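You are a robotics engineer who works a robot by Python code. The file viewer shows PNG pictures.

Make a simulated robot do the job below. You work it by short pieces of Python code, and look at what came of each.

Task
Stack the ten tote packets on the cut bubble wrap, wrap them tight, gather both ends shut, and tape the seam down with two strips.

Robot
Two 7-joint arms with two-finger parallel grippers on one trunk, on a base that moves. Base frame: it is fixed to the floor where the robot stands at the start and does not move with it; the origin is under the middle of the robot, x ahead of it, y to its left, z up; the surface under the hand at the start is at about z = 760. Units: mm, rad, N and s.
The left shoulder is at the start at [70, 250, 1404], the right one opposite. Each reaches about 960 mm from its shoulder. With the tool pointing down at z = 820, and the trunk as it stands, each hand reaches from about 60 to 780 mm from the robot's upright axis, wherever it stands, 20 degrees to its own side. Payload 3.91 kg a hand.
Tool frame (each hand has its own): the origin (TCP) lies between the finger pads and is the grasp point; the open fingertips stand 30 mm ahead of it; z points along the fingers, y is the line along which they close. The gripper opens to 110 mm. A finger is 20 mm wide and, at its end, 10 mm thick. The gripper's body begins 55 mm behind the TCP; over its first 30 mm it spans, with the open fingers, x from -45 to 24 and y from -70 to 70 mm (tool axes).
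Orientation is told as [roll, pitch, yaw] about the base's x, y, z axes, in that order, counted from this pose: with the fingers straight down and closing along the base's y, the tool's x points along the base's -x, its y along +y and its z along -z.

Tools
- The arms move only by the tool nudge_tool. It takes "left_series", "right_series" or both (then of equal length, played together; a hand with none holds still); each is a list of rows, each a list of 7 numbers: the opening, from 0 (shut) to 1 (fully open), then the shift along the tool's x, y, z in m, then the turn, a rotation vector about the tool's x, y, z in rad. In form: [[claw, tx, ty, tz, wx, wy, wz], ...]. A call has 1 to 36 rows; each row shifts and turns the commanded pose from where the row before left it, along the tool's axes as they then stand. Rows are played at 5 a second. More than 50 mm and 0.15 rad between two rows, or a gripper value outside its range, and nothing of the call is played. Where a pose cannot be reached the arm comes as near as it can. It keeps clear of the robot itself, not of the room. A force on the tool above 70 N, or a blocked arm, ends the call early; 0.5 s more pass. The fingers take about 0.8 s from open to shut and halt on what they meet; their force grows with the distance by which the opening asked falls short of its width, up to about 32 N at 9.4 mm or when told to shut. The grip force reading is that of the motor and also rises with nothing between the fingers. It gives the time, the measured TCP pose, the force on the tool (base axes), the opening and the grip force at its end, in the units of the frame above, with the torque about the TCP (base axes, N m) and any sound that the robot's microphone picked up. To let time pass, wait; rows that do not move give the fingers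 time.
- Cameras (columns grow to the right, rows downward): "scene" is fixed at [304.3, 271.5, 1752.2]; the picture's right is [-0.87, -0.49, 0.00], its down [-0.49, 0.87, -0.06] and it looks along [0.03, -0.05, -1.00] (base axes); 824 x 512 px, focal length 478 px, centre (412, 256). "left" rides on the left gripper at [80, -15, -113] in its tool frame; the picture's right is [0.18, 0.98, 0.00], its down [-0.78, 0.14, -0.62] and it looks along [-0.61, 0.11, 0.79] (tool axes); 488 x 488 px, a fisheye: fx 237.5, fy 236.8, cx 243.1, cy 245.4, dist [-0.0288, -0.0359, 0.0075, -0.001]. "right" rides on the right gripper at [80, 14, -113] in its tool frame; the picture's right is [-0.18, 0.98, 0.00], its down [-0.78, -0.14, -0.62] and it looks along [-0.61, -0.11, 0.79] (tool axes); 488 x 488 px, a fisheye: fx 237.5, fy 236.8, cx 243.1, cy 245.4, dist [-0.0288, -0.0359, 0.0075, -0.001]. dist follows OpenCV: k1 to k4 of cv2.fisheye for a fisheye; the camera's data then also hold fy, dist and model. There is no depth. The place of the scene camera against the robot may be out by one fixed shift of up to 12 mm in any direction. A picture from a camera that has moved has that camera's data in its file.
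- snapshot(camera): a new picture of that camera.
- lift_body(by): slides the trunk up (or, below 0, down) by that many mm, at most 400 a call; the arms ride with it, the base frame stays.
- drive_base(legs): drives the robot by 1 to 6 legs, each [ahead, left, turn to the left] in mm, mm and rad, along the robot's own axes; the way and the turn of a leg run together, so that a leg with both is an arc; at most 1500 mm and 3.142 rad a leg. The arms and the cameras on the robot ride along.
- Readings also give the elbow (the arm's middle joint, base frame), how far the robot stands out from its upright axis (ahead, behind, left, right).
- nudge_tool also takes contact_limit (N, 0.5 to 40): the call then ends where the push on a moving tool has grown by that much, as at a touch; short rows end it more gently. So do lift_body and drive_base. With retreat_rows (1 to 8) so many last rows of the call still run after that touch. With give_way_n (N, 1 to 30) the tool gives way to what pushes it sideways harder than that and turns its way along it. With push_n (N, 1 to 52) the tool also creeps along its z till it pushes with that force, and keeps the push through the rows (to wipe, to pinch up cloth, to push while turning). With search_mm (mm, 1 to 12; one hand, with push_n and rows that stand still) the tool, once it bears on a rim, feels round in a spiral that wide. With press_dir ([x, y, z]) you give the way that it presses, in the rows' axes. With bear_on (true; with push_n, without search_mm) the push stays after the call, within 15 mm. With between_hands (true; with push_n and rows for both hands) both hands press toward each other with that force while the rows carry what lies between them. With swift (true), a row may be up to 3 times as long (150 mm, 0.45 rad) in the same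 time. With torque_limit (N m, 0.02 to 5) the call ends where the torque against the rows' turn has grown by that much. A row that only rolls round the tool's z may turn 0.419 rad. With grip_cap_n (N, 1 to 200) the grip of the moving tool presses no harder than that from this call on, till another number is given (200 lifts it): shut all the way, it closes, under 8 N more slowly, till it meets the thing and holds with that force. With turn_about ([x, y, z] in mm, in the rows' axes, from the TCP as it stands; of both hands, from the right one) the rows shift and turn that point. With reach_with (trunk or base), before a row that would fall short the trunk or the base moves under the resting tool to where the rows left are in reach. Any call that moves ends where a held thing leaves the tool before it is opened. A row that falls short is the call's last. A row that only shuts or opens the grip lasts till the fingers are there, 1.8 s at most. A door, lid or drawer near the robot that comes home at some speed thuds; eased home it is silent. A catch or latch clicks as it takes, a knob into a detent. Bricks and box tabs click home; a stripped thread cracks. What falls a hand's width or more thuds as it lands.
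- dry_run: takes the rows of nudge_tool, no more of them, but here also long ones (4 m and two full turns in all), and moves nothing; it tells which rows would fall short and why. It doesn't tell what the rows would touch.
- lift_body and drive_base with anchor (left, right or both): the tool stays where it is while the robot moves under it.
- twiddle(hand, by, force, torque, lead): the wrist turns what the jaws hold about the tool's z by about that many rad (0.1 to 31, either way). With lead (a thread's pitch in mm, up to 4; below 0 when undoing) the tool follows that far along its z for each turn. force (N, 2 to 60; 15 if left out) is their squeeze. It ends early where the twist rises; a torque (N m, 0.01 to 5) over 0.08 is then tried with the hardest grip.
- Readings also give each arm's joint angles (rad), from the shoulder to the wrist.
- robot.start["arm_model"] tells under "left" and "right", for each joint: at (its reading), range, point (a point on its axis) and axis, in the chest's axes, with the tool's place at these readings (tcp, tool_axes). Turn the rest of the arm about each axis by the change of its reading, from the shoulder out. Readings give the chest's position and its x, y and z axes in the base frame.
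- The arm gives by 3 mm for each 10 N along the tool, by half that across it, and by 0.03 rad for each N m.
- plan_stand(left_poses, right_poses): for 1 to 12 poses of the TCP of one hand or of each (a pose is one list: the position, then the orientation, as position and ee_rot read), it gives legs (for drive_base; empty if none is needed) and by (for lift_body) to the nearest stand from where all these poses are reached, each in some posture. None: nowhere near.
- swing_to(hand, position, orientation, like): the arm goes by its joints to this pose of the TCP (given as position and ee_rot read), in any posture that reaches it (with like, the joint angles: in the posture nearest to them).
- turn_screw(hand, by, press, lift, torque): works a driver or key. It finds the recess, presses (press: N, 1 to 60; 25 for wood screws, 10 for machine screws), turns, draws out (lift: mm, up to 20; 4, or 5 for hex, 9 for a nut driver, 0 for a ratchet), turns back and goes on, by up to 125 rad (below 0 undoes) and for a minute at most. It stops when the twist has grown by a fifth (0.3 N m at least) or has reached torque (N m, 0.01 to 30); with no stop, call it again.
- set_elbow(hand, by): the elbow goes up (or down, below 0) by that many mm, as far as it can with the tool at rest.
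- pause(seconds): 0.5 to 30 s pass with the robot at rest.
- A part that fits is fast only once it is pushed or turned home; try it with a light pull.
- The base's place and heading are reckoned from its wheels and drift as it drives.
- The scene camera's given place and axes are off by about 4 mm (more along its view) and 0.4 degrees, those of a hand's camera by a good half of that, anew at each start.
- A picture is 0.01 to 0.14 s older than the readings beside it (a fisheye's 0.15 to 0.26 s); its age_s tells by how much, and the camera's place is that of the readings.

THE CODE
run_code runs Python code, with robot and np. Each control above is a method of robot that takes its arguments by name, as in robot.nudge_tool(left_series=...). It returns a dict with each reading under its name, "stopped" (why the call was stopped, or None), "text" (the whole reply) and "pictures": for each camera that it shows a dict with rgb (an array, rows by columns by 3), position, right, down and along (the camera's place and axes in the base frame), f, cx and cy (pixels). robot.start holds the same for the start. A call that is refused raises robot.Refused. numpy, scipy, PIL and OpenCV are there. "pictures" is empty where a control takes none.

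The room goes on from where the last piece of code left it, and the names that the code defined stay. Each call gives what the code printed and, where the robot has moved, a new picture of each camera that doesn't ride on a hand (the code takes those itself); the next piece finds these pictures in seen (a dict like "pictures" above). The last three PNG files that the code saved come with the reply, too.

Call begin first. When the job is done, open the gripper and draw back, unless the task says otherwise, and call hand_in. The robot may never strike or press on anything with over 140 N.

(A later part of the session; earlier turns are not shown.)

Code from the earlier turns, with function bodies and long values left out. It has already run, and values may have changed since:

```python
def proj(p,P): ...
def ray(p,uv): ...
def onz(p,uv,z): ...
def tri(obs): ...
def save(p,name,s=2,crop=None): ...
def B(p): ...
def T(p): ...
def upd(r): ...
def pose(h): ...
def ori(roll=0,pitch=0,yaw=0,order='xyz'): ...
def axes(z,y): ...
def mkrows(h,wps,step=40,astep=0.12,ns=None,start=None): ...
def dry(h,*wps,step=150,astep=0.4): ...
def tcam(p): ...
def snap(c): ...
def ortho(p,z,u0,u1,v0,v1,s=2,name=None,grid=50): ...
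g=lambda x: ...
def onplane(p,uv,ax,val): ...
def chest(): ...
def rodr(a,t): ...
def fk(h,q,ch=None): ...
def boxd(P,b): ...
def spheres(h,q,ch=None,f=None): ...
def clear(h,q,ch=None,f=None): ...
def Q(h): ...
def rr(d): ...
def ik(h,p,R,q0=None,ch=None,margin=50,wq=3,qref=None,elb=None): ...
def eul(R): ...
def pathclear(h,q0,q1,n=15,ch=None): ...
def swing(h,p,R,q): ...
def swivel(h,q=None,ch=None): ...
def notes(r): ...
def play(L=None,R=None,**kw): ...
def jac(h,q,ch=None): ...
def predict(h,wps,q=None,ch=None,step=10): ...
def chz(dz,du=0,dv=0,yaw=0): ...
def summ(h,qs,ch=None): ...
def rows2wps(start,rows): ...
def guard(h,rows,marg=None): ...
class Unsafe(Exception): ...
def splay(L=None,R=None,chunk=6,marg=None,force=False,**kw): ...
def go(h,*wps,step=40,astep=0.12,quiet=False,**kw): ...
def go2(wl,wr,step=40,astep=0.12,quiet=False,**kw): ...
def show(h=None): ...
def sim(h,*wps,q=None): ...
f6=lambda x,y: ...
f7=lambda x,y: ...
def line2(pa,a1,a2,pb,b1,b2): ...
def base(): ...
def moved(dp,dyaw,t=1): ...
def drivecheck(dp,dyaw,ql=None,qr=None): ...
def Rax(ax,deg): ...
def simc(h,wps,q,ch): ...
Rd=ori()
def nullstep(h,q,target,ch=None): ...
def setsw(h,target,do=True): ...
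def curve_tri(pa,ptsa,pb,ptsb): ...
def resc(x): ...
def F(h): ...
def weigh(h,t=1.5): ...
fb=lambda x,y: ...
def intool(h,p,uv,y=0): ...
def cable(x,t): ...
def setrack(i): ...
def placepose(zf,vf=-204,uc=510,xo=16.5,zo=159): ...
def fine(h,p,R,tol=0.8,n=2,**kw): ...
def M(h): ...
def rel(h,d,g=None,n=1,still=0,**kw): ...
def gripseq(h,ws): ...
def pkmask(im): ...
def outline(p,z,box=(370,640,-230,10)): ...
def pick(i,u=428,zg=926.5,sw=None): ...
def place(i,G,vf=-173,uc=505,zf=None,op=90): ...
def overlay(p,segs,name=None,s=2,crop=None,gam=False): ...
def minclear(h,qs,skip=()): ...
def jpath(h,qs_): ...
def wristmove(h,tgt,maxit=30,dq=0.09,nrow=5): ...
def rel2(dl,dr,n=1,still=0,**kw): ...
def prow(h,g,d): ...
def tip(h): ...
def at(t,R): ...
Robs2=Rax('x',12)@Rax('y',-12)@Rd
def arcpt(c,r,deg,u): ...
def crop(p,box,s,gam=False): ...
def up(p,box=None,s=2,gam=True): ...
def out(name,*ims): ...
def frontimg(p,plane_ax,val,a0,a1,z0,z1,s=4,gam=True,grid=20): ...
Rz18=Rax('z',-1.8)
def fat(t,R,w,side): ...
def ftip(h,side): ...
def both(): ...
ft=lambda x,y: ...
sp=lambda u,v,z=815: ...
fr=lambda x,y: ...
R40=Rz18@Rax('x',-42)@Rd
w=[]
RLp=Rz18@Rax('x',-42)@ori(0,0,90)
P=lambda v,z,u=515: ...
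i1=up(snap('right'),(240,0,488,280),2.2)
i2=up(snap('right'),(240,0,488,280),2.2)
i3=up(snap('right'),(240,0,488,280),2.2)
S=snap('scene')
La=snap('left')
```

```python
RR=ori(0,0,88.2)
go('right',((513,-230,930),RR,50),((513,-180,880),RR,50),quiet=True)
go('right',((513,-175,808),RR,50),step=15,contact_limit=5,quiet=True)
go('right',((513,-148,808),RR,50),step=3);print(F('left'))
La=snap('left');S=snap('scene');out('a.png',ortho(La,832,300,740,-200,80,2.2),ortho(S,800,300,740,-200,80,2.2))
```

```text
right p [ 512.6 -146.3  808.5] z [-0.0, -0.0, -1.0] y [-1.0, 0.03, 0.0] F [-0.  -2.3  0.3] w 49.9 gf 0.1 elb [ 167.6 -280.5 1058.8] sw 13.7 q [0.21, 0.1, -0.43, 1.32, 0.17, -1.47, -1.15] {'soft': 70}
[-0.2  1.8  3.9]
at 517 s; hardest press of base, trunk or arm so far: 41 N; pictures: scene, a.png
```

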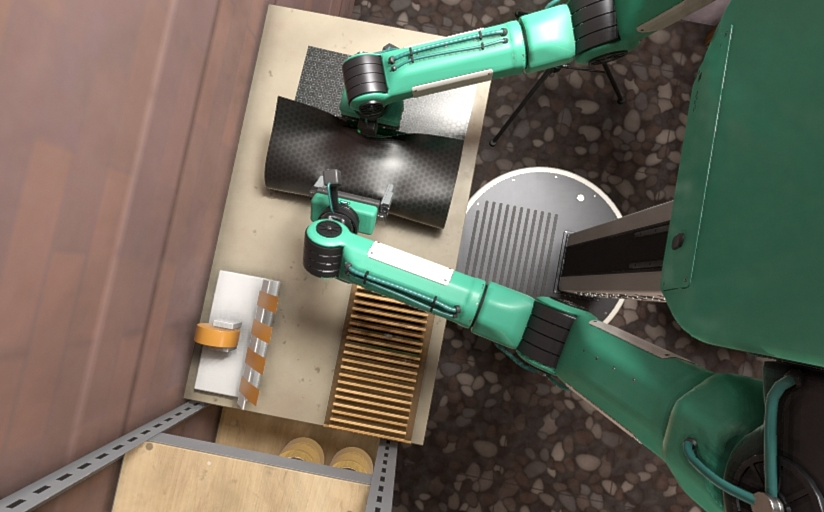

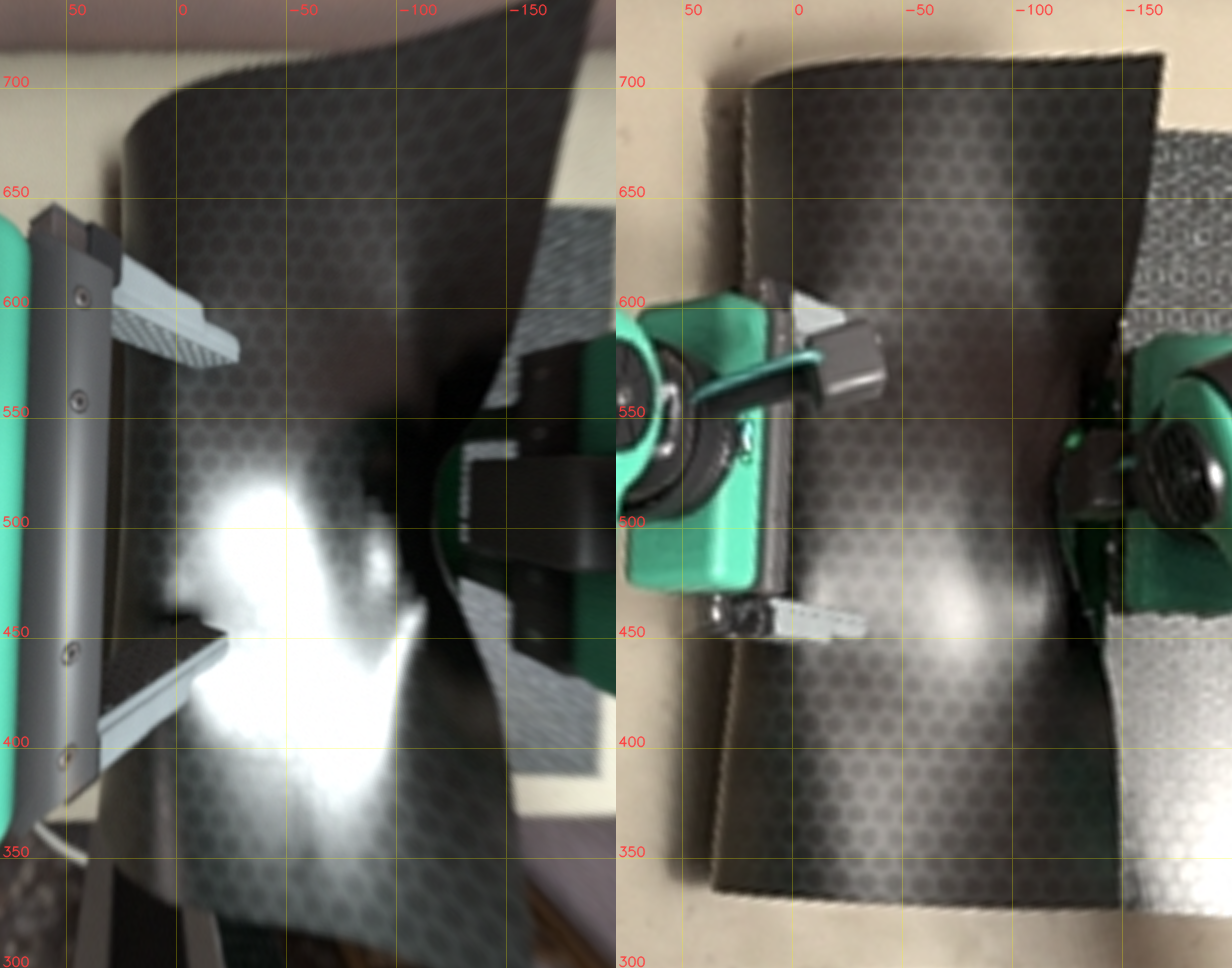

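```python
ims=[]
for i in range(3):
    rel('left',(0,-6,0),n=3,still=3);print(tip('left'),F('left'),F('right'))
    La=snap('left');ims.append(ortho(La,815,380,660,-170,70,2.2))
out('a.png',*ims);S=snap('scene');ortho(S,800,300,740,-330,80,2,'b.png');
```

```text
[514.8 -20.1 842.4] [0.1 0.9 3.6] [-0.6 -0.8 -0.6]
[515.6 -28.7 841.8] [-0.1  1.1  1.7] [-0.4 -2.3  0.7]
[515.6 -31.8 841.5] [-1.6  1.1  4.2] [ 0.1 -2.3 -0.5]
at 521 s; hardest press of base, trunk or arm so far: 41 N; pictures: scene, a.png, b.png
```

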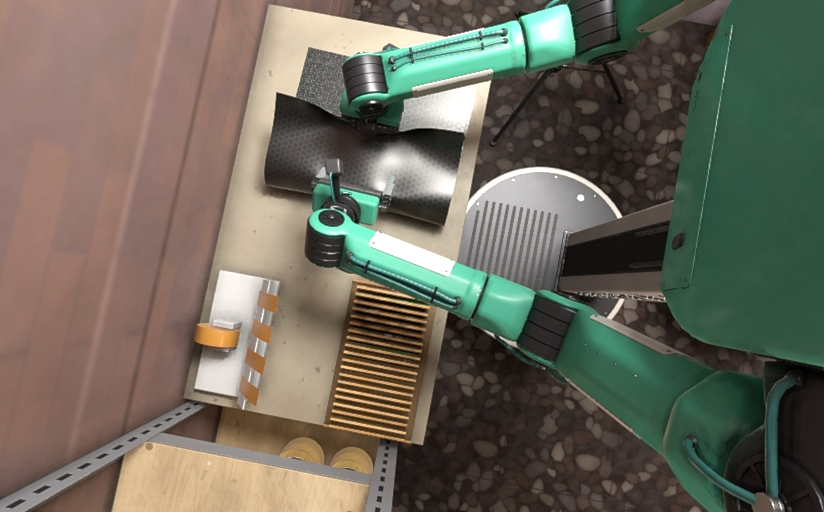

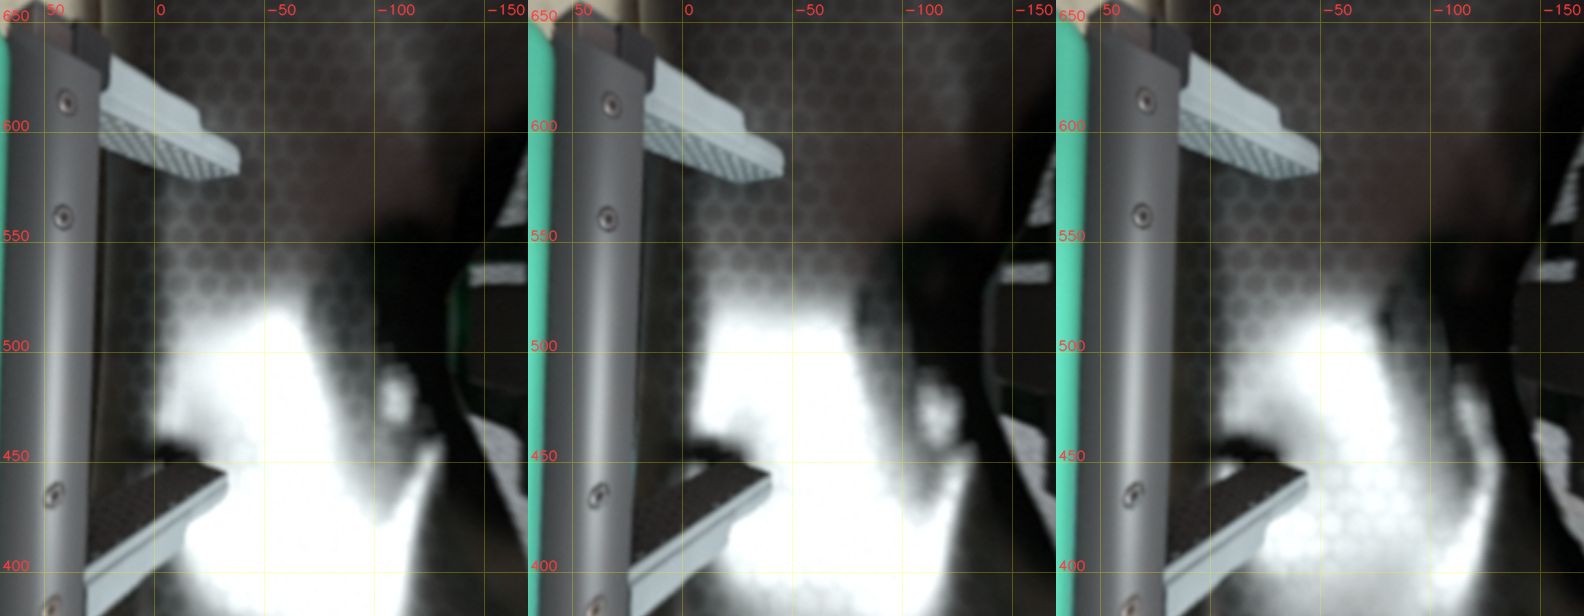

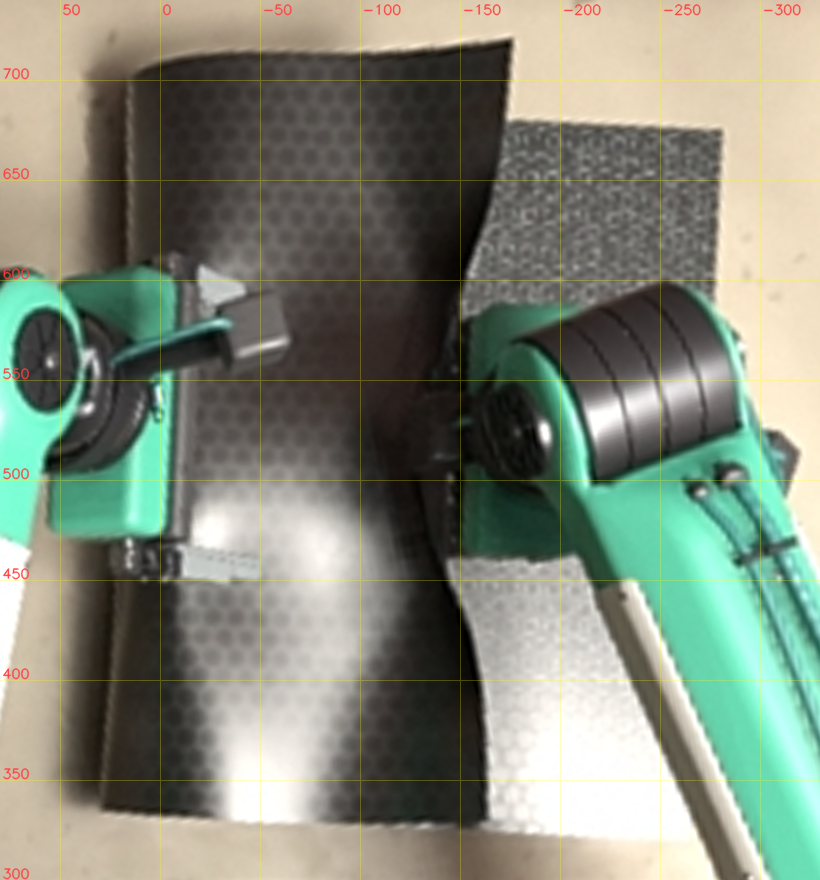

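```python
go('right',((513,-175,812),RR,50),((513,-200,890),RR,50),quiet=True)
Rv2=Rax('z',35)@Rax('y',-38)@Rd
w=[((470,-230,930),Robs2,110),((400,-215,900),Rv2,110)]
sim('right',*w)
go('right',w[0]);Ra=snap('right');out('a.png',up(Ra,(200,0,488,300),3));print(F('left'))
```

```text
right {'soft': 55, 'soft2': 5, 'cable': 112} lim [0.76, 0.22, 2.22, 0.53, 2.38, 0.31, 1.81] q [-0.39, 0.0, 0.08, 1.98, 0.48, -1.09, -0.79] elb [ -65.1 -256.2 1063.7] 3.6
right p [ 469.4 -229.7  930.2] z [0.21, 0.2, -0.96] y [0.0, 0.98, 0.2] F [ 0.  -0.2 -0.2] w 110.2 gf 0.0 elb [  72.7 -181.2 1050.4] sw -13.2 q [-0.04, -0.18, 0.19, 1.88, 0.07, -1.63, -0.18] {'soft': 71}
[-0.3 -0.8  0.1]
at 530 s; hardest press of base, trunk or arm so far: 41 N; pictures: scene, a.png
```

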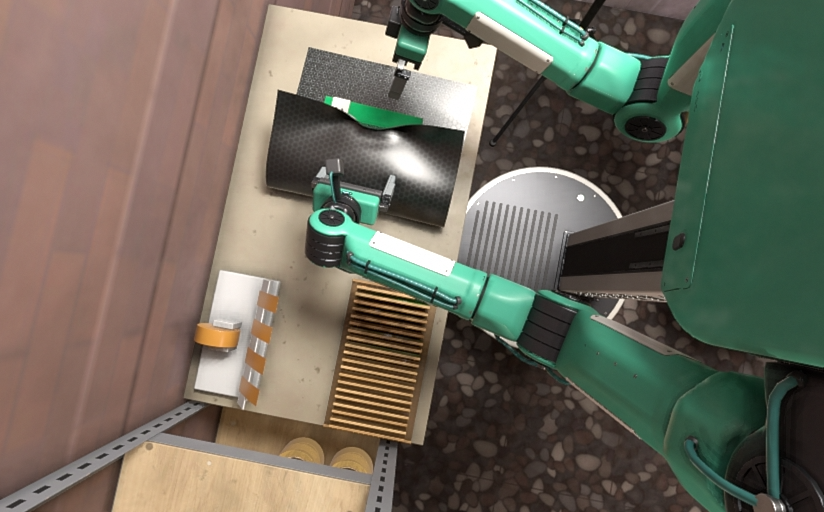

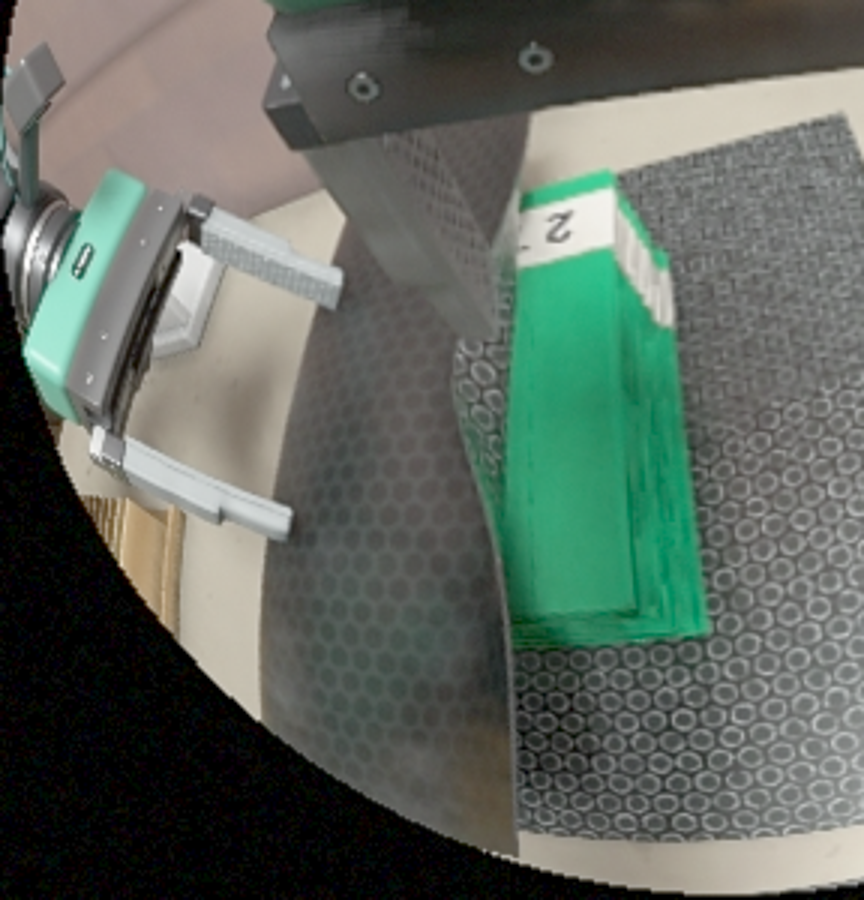

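```python
def unup(box,s): return lambda x,y:(box[2]-x/s-0.5,box[3]-y/s-0.5)
f=unup((200,0,488,300),3)
print('top',onz(Ra,f(612,172),829),onz(Ra,f(637,613),829),'bot',onz(Ra,f(667,255),763),onz(Ra,f(708,634),763),'sheet',onz(Ra,f(842,115),763))
S=snap('scene');out('a.png',ortho(S,828,300,740,-330,80,2),frontimg(Ra,0,416,-200,-40,750,870,4))
```

```text
top [ 614.3 -174.4  829. ] [ 419.7 -166.3  829. ] bot [ 618.3 -180.2  763. ] [ 423.4 -169.6  763. ] sheet [ 684.6 -294.6  763. ]
at 530 s; hardest press of base, trunk or arm so far: 41 N; pictures: a.png
```

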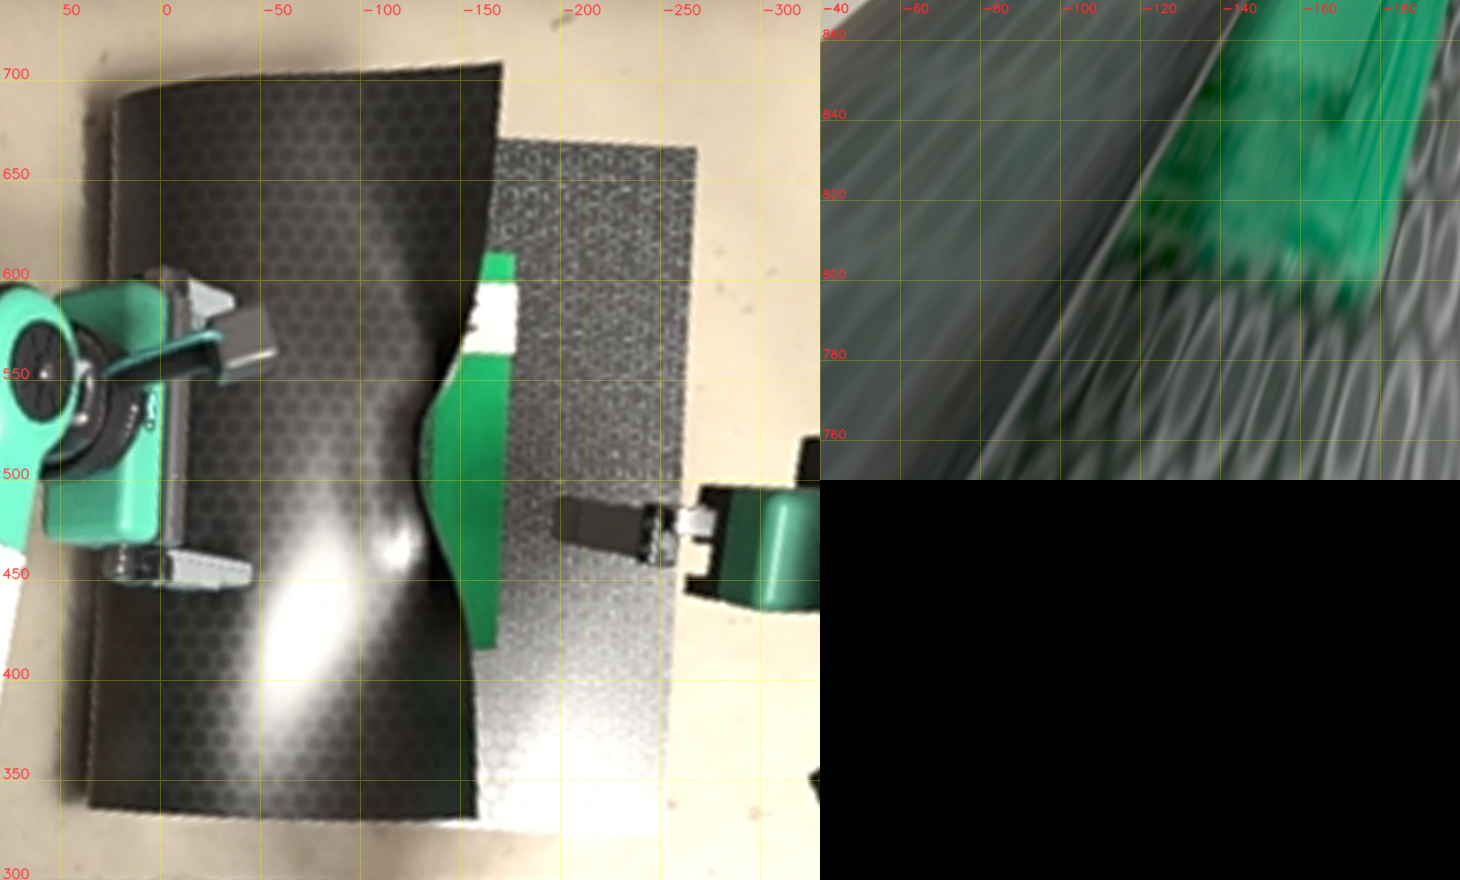

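```python
rel('left',(0,4,9),n=2)
Rz25=Rax('z',-2.3)
R4=Rz25@Rax('x',4)@Rd
go('right',(at((516,-212,850),R4),R4,20),(at((516,-210,772),R4),R4,20),quiet=True)
rel('right',(0,0,-12),n=6,contact_limit=4);print(ftip('right',-1),ftip('right',1))
ims=[up(snap('right'),(100,20,480,320),2)]
rows=[prow('right',20,(0,0,0))]*3+[prow('right',20+4*k,(0.08,2,0.14)) for k in range(1,9)]+[prow('right',52,(0,0,0))]
play(R=rows,push_n=10);show('right');print(ftip('right',-1),ftip('right',1))
Ra=snap('right');ims.append(up(Ra,(100,20,480,320),2));out('a.png',*ims)
ortho(Ra,763,380,640,-320,-100,3,'b.png',grid=20);
```

```text
NOTE: ["stopped in row 6 (right hand): the force on the tool changed by as much as was asked; the commanded pose now lies on the row's line, as far along as the tool got"]
[ 515.3 -220.   764.5] [ 516.1 -200.4  765.9]
right p [ 517.9 -197.3  795.5] z [0.01, 0.06, -1.0] y [0.04, 1.0, 0.06] F [ 1.  -2.8  9.7] w 51.9 gf 0.1 elb [ 150.1 -187.2 1054.3] sw -14.6 q [0.16, -0.16, 0.11, 1.3, -0.12, -1.43, -0.03] {'soft': 70}
[ 517.1 -221.4  764. ] [ 519.2 -169.6  767.1]
at 537 s; hardest press of base, trunk or arm so far: 41 N; pictures: scene, a.png, b.png
```

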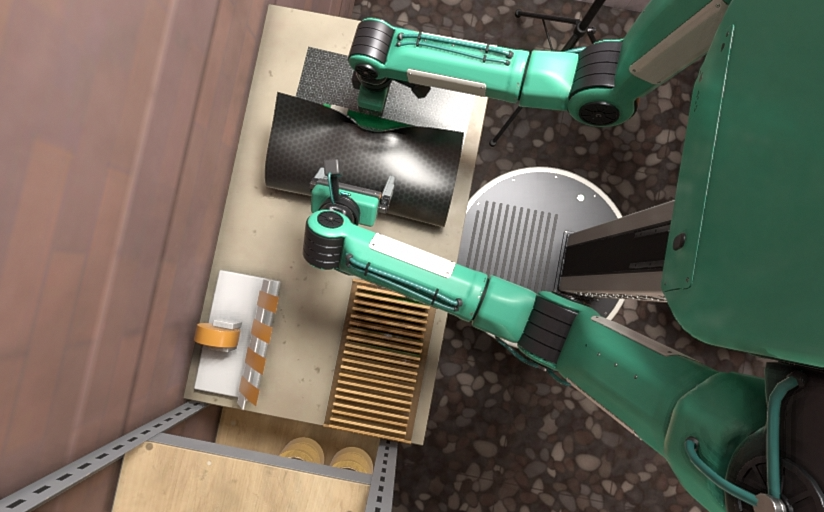

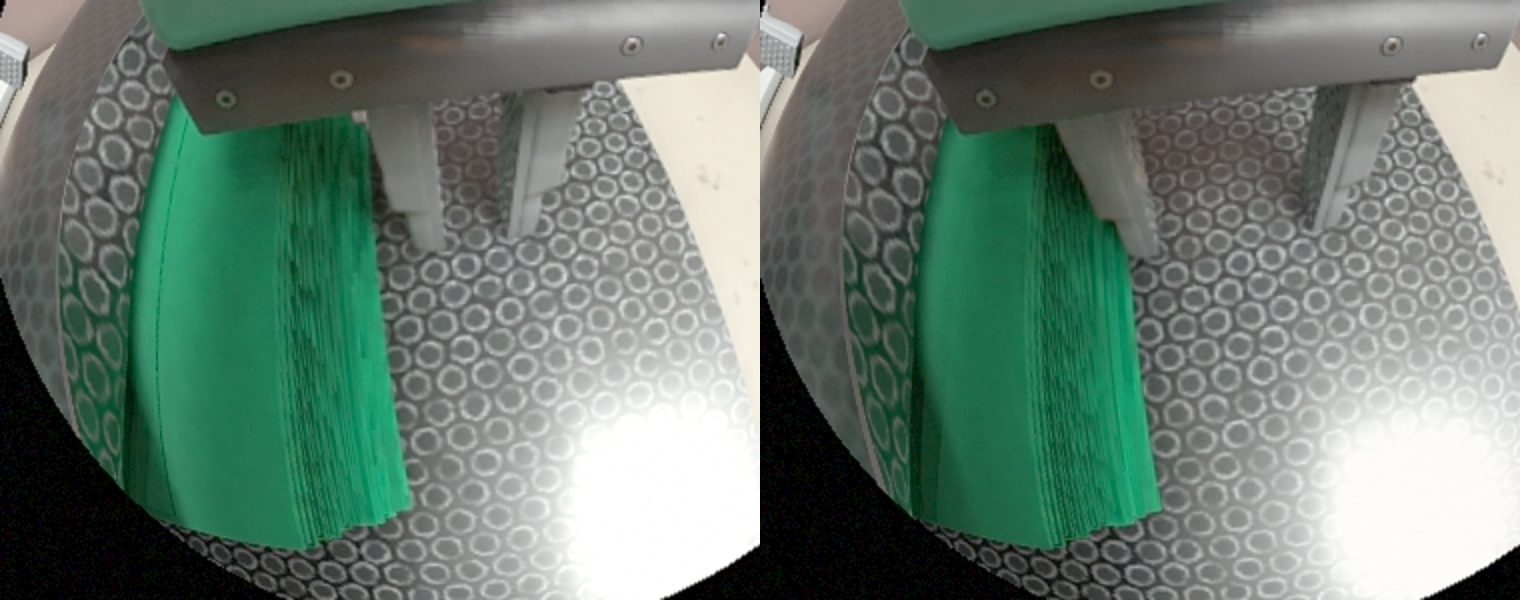

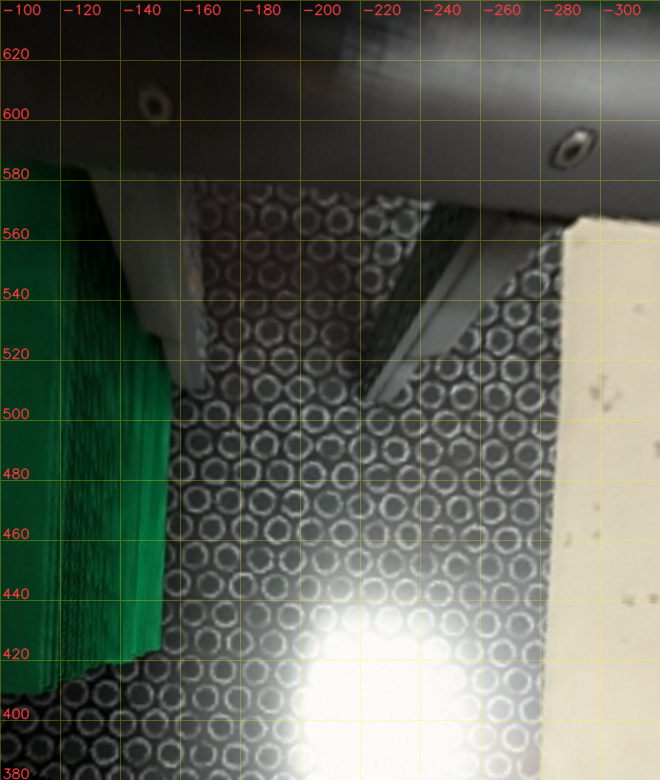

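```python
import inspect
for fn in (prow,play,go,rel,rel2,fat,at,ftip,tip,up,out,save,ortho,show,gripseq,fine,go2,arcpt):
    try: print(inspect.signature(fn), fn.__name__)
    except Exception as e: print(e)
show('left'); show('right')
ps=snap('scene'); pl=snap('left'); pr=snap('right')
save(pl,'l.png',2); save(pr,'r.png',2)
ortho(ps,790,280,800,-400,300,1.5,'o.png',True)
```

```text
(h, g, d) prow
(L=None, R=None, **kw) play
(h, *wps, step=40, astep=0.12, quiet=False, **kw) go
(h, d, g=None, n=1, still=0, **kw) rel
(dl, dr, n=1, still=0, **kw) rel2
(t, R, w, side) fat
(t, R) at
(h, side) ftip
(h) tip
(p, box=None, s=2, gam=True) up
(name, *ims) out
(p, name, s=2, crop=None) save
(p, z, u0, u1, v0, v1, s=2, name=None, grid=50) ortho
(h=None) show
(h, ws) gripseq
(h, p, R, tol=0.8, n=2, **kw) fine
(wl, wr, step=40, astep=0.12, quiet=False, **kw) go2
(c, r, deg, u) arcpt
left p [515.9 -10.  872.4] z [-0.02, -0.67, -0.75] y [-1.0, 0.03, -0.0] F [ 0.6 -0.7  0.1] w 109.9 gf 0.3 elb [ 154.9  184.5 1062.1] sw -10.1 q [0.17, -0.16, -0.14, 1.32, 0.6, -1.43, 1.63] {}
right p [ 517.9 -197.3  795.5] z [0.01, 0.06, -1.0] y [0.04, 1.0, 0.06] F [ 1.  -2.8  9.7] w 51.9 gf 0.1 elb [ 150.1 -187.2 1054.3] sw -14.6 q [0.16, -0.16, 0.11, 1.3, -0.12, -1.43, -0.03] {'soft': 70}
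at 537 s; hardest press of base, trunk or arm so far: 41 N; pictures: l.png, r.png, o.png
```

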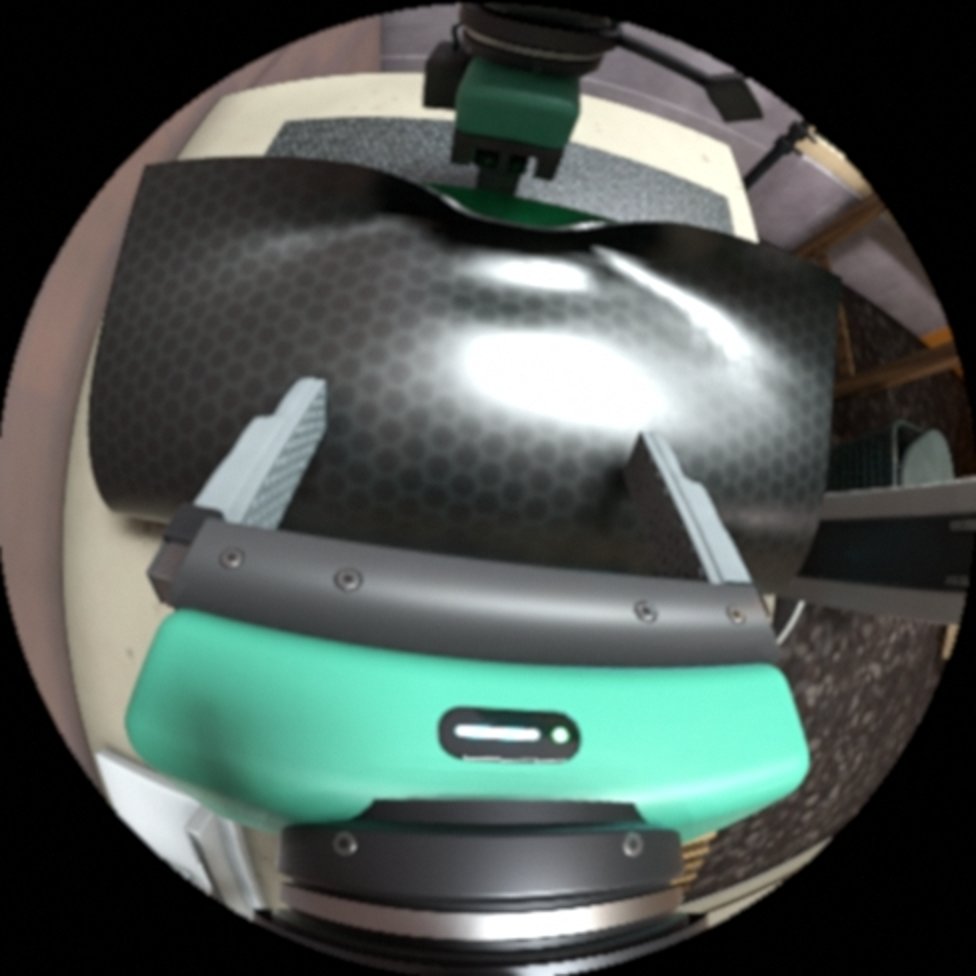

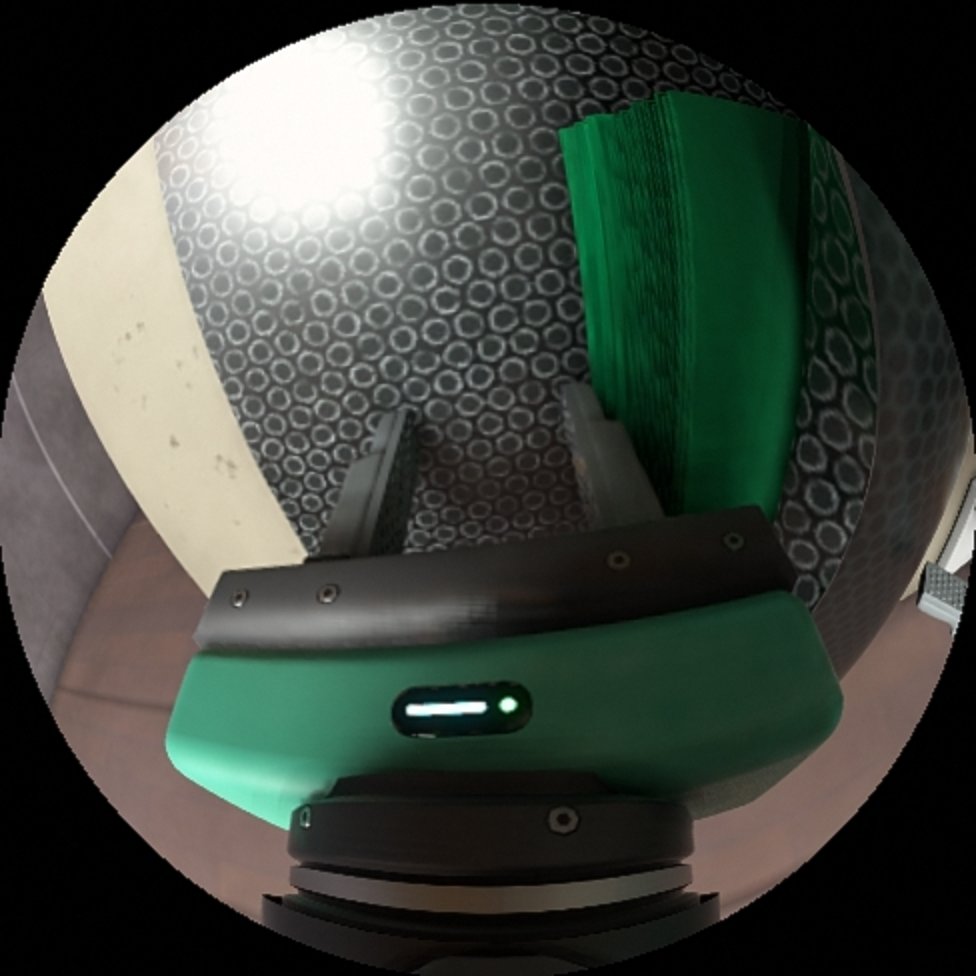

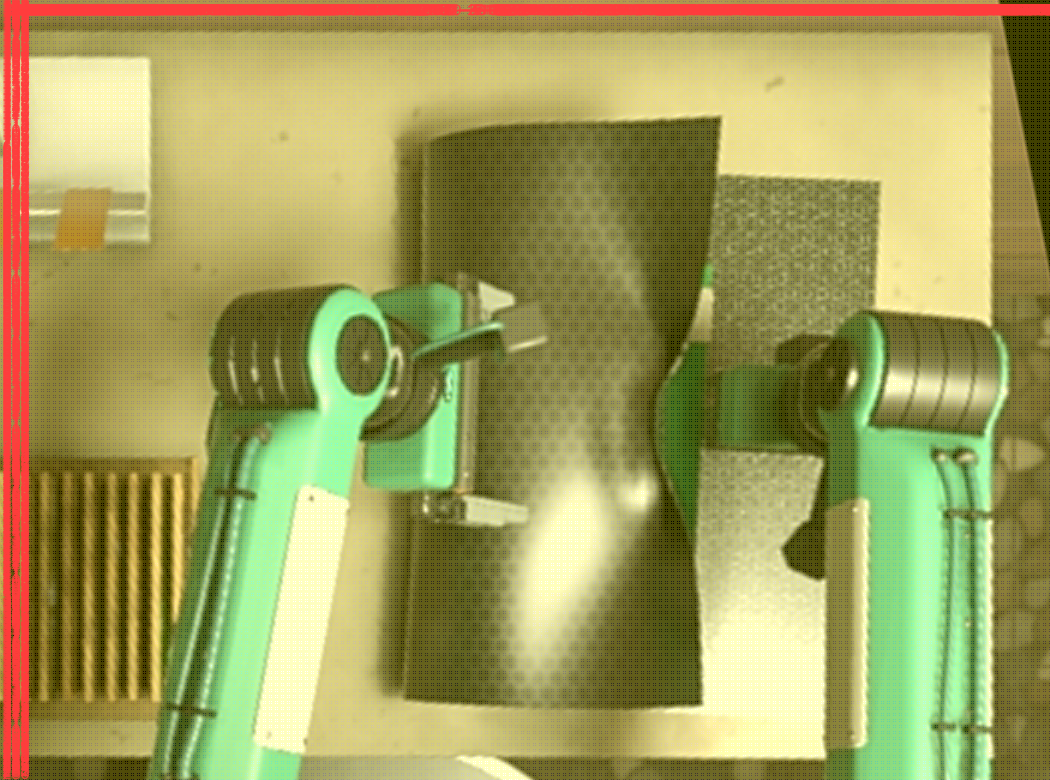

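```python
rows=[prow('right',w,(0.08,2,0.14)) for w in np.arange(56,73,4)]
rows+= [prow('right',72,(0,0,0))]*2
r=play(R=rows,push_n=10)
show('right'); show('left')
print(ftip('right',1),ftip('right',-1))
ps=snap('scene'); pl=snap('left'); pr=snap('right')
save(pl,'l.png',2); save(pr,'r.png',2)
ortho(ps,790,280,800,-400,300,1.5,'o.png')
```

```text
right p [ 518.6 -186.9  794.3] z [0.01, 0.06, -1.0] y [0.04, 1.0, 0.06] F [-0.6 -2.4  9.9] w 72.4 gf 0.2 elb [ 154.5 -183.  1055.5] sw -15.5 q [0.16, -0.17, 0.1, 1.29, -0.13, -1.43, -0.02] {'soft': 70}
left p [515.9  -9.9 872.4] z [-0.02, -0.67, -0.75] y [-1.0, 0.03, -0.0] F [-0.2  0.7 -0.4] w 109.9 gf 0.0 elb [ 154.9  184.5 1062.1] sw -10.1 q [0.17, -0.16, -0.14, 1.32, 0.6, -1.43, 1.63] {}
[ 520.3 -149.   766.5] [ 517.2 -221.2  762.2]
at 538 s; hardest press of base, trunk or arm so far: 41 N; pictures: scene, l.png, r.png, o.png
```

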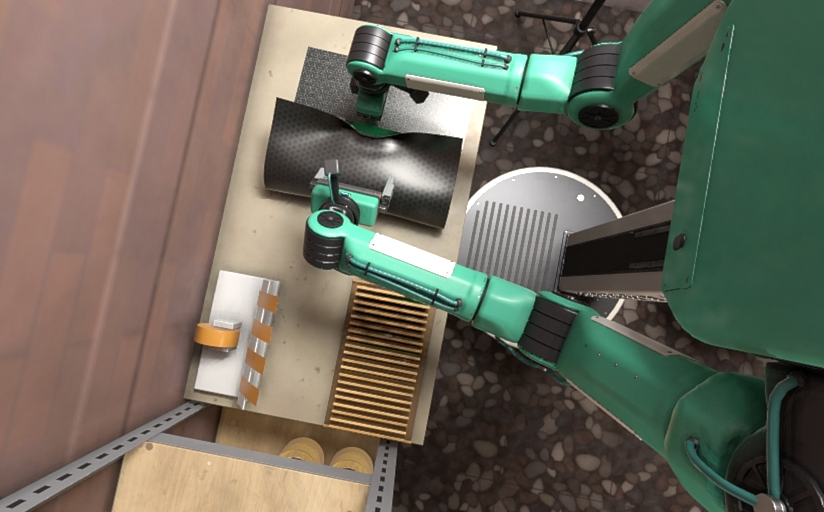

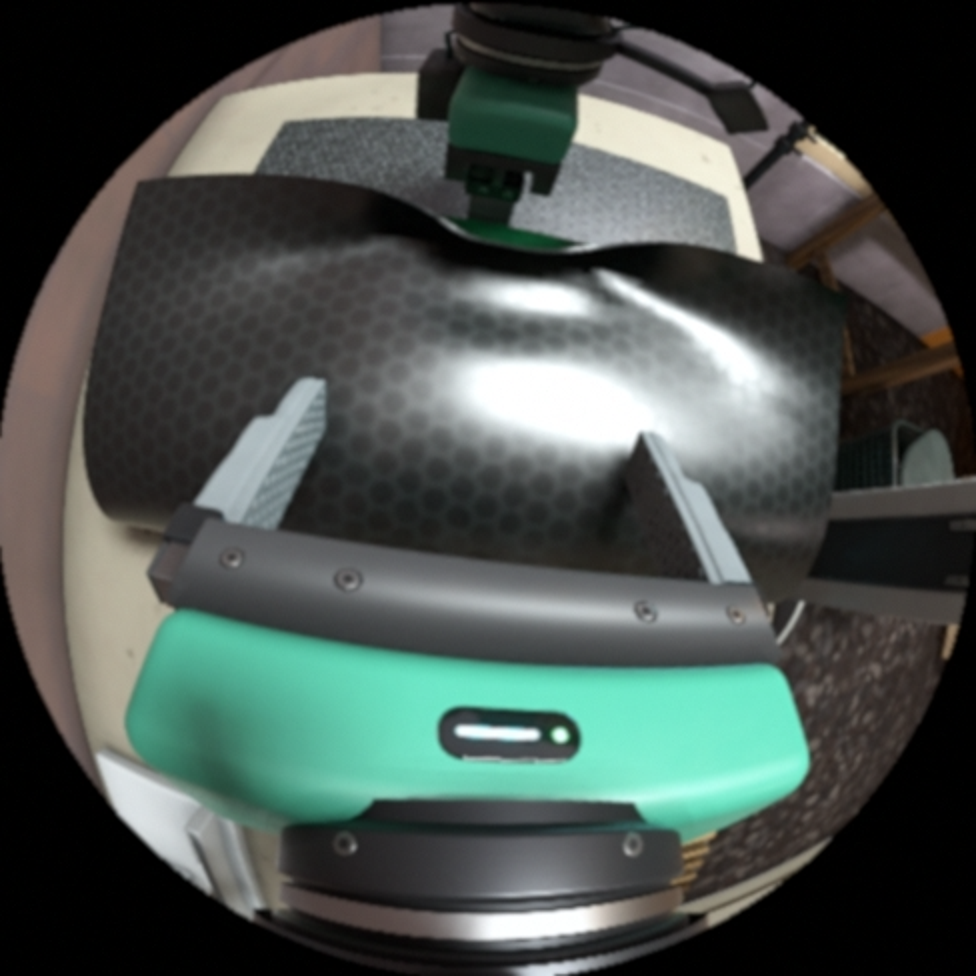

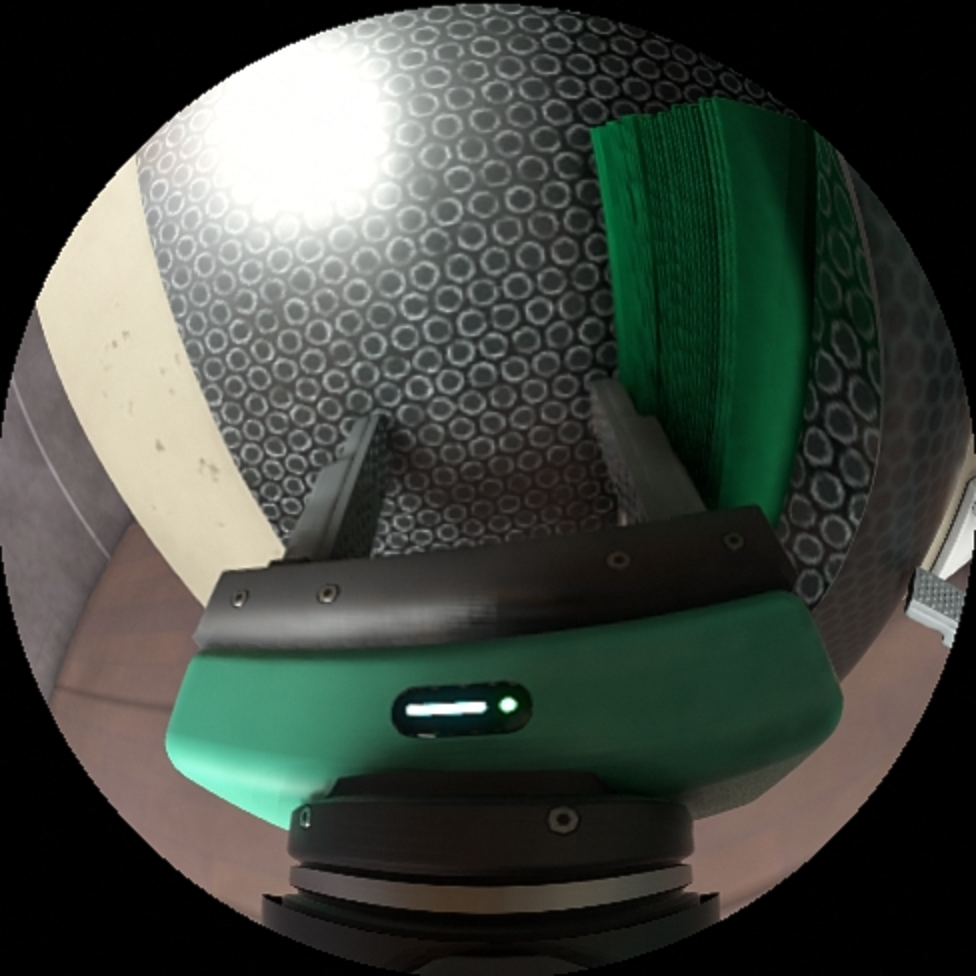

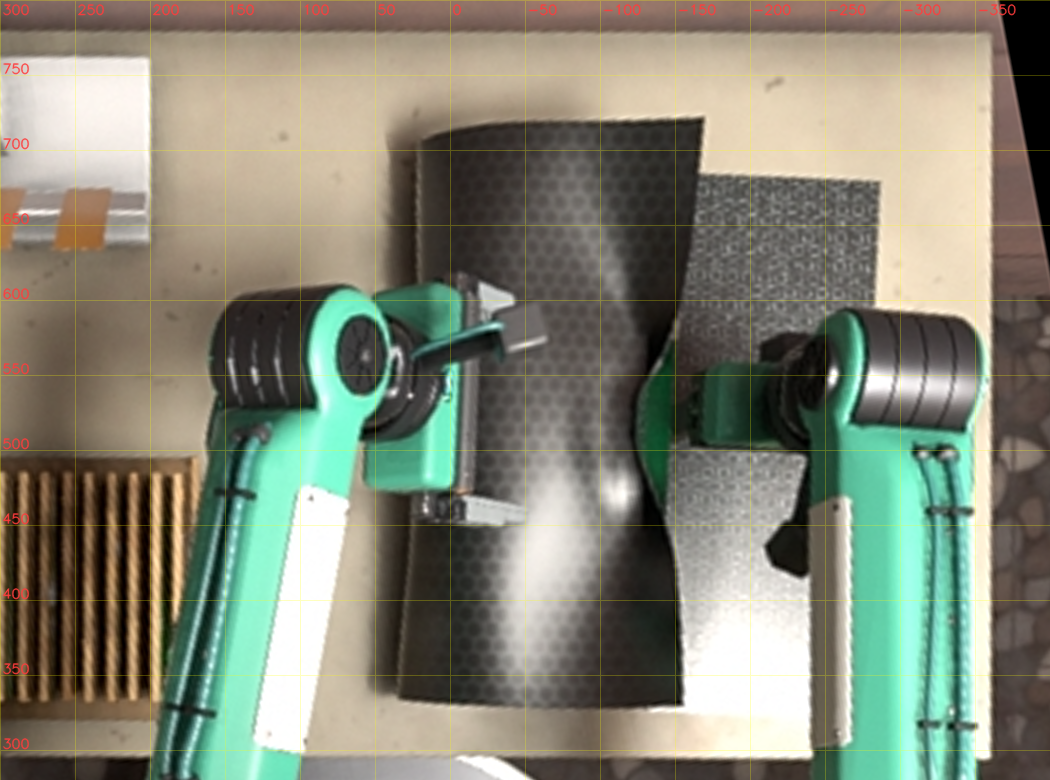

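```python
rows=[prow('right',w,(0.08,2,0.14)) for w in np.arange(76,89,4)]
rows+= [prow('right',88,(0,0,0))]*2
r=play(R=rows,push_n=10)
show('right'); show('left')
print(ftip('right',1),ftip('right',-1))
ps=snap('scene'); pl=snap('left'); pr=snap('right')
save(pl,'l.png',2); save(pr,'r.png',2)
ortho(ps,790,280,800,-400,300,1.5,'o.png')
```

```text
right p [ 518.5 -179.2  796.6] z [0.01, 0.06, -1.0] y [0.04, 1.0, 0.06] F [-0.2 -2.9  9.5] w 88.1 gf 0.1 elb [ 151.  -181.2 1057.6] sw -16.2 q [0.16, -0.18, 0.1, 1.29, -0.14, -1.43, -0.01] {'soft': 71}
left p [515.9  -9.9 872.4] z [-0.02, -0.67, -0.75] y [-1.0, 0.03, -0.0] F [0.4 0.8 0.2] w 109.9 gf 0.0 elb [ 154.9  184.5 1062.1] sw -10.1 q [0.17, -0.16, -0.14, 1.32, 0.6, -1.43, 1.63] {}
[ 520.7 -133.5  769.3] [ 516.9 -221.3  764.1]
at 540 s; hardest press of base, trunk or arm so far: 41 N; pictures: scene, l.png, r.png, o.png
```

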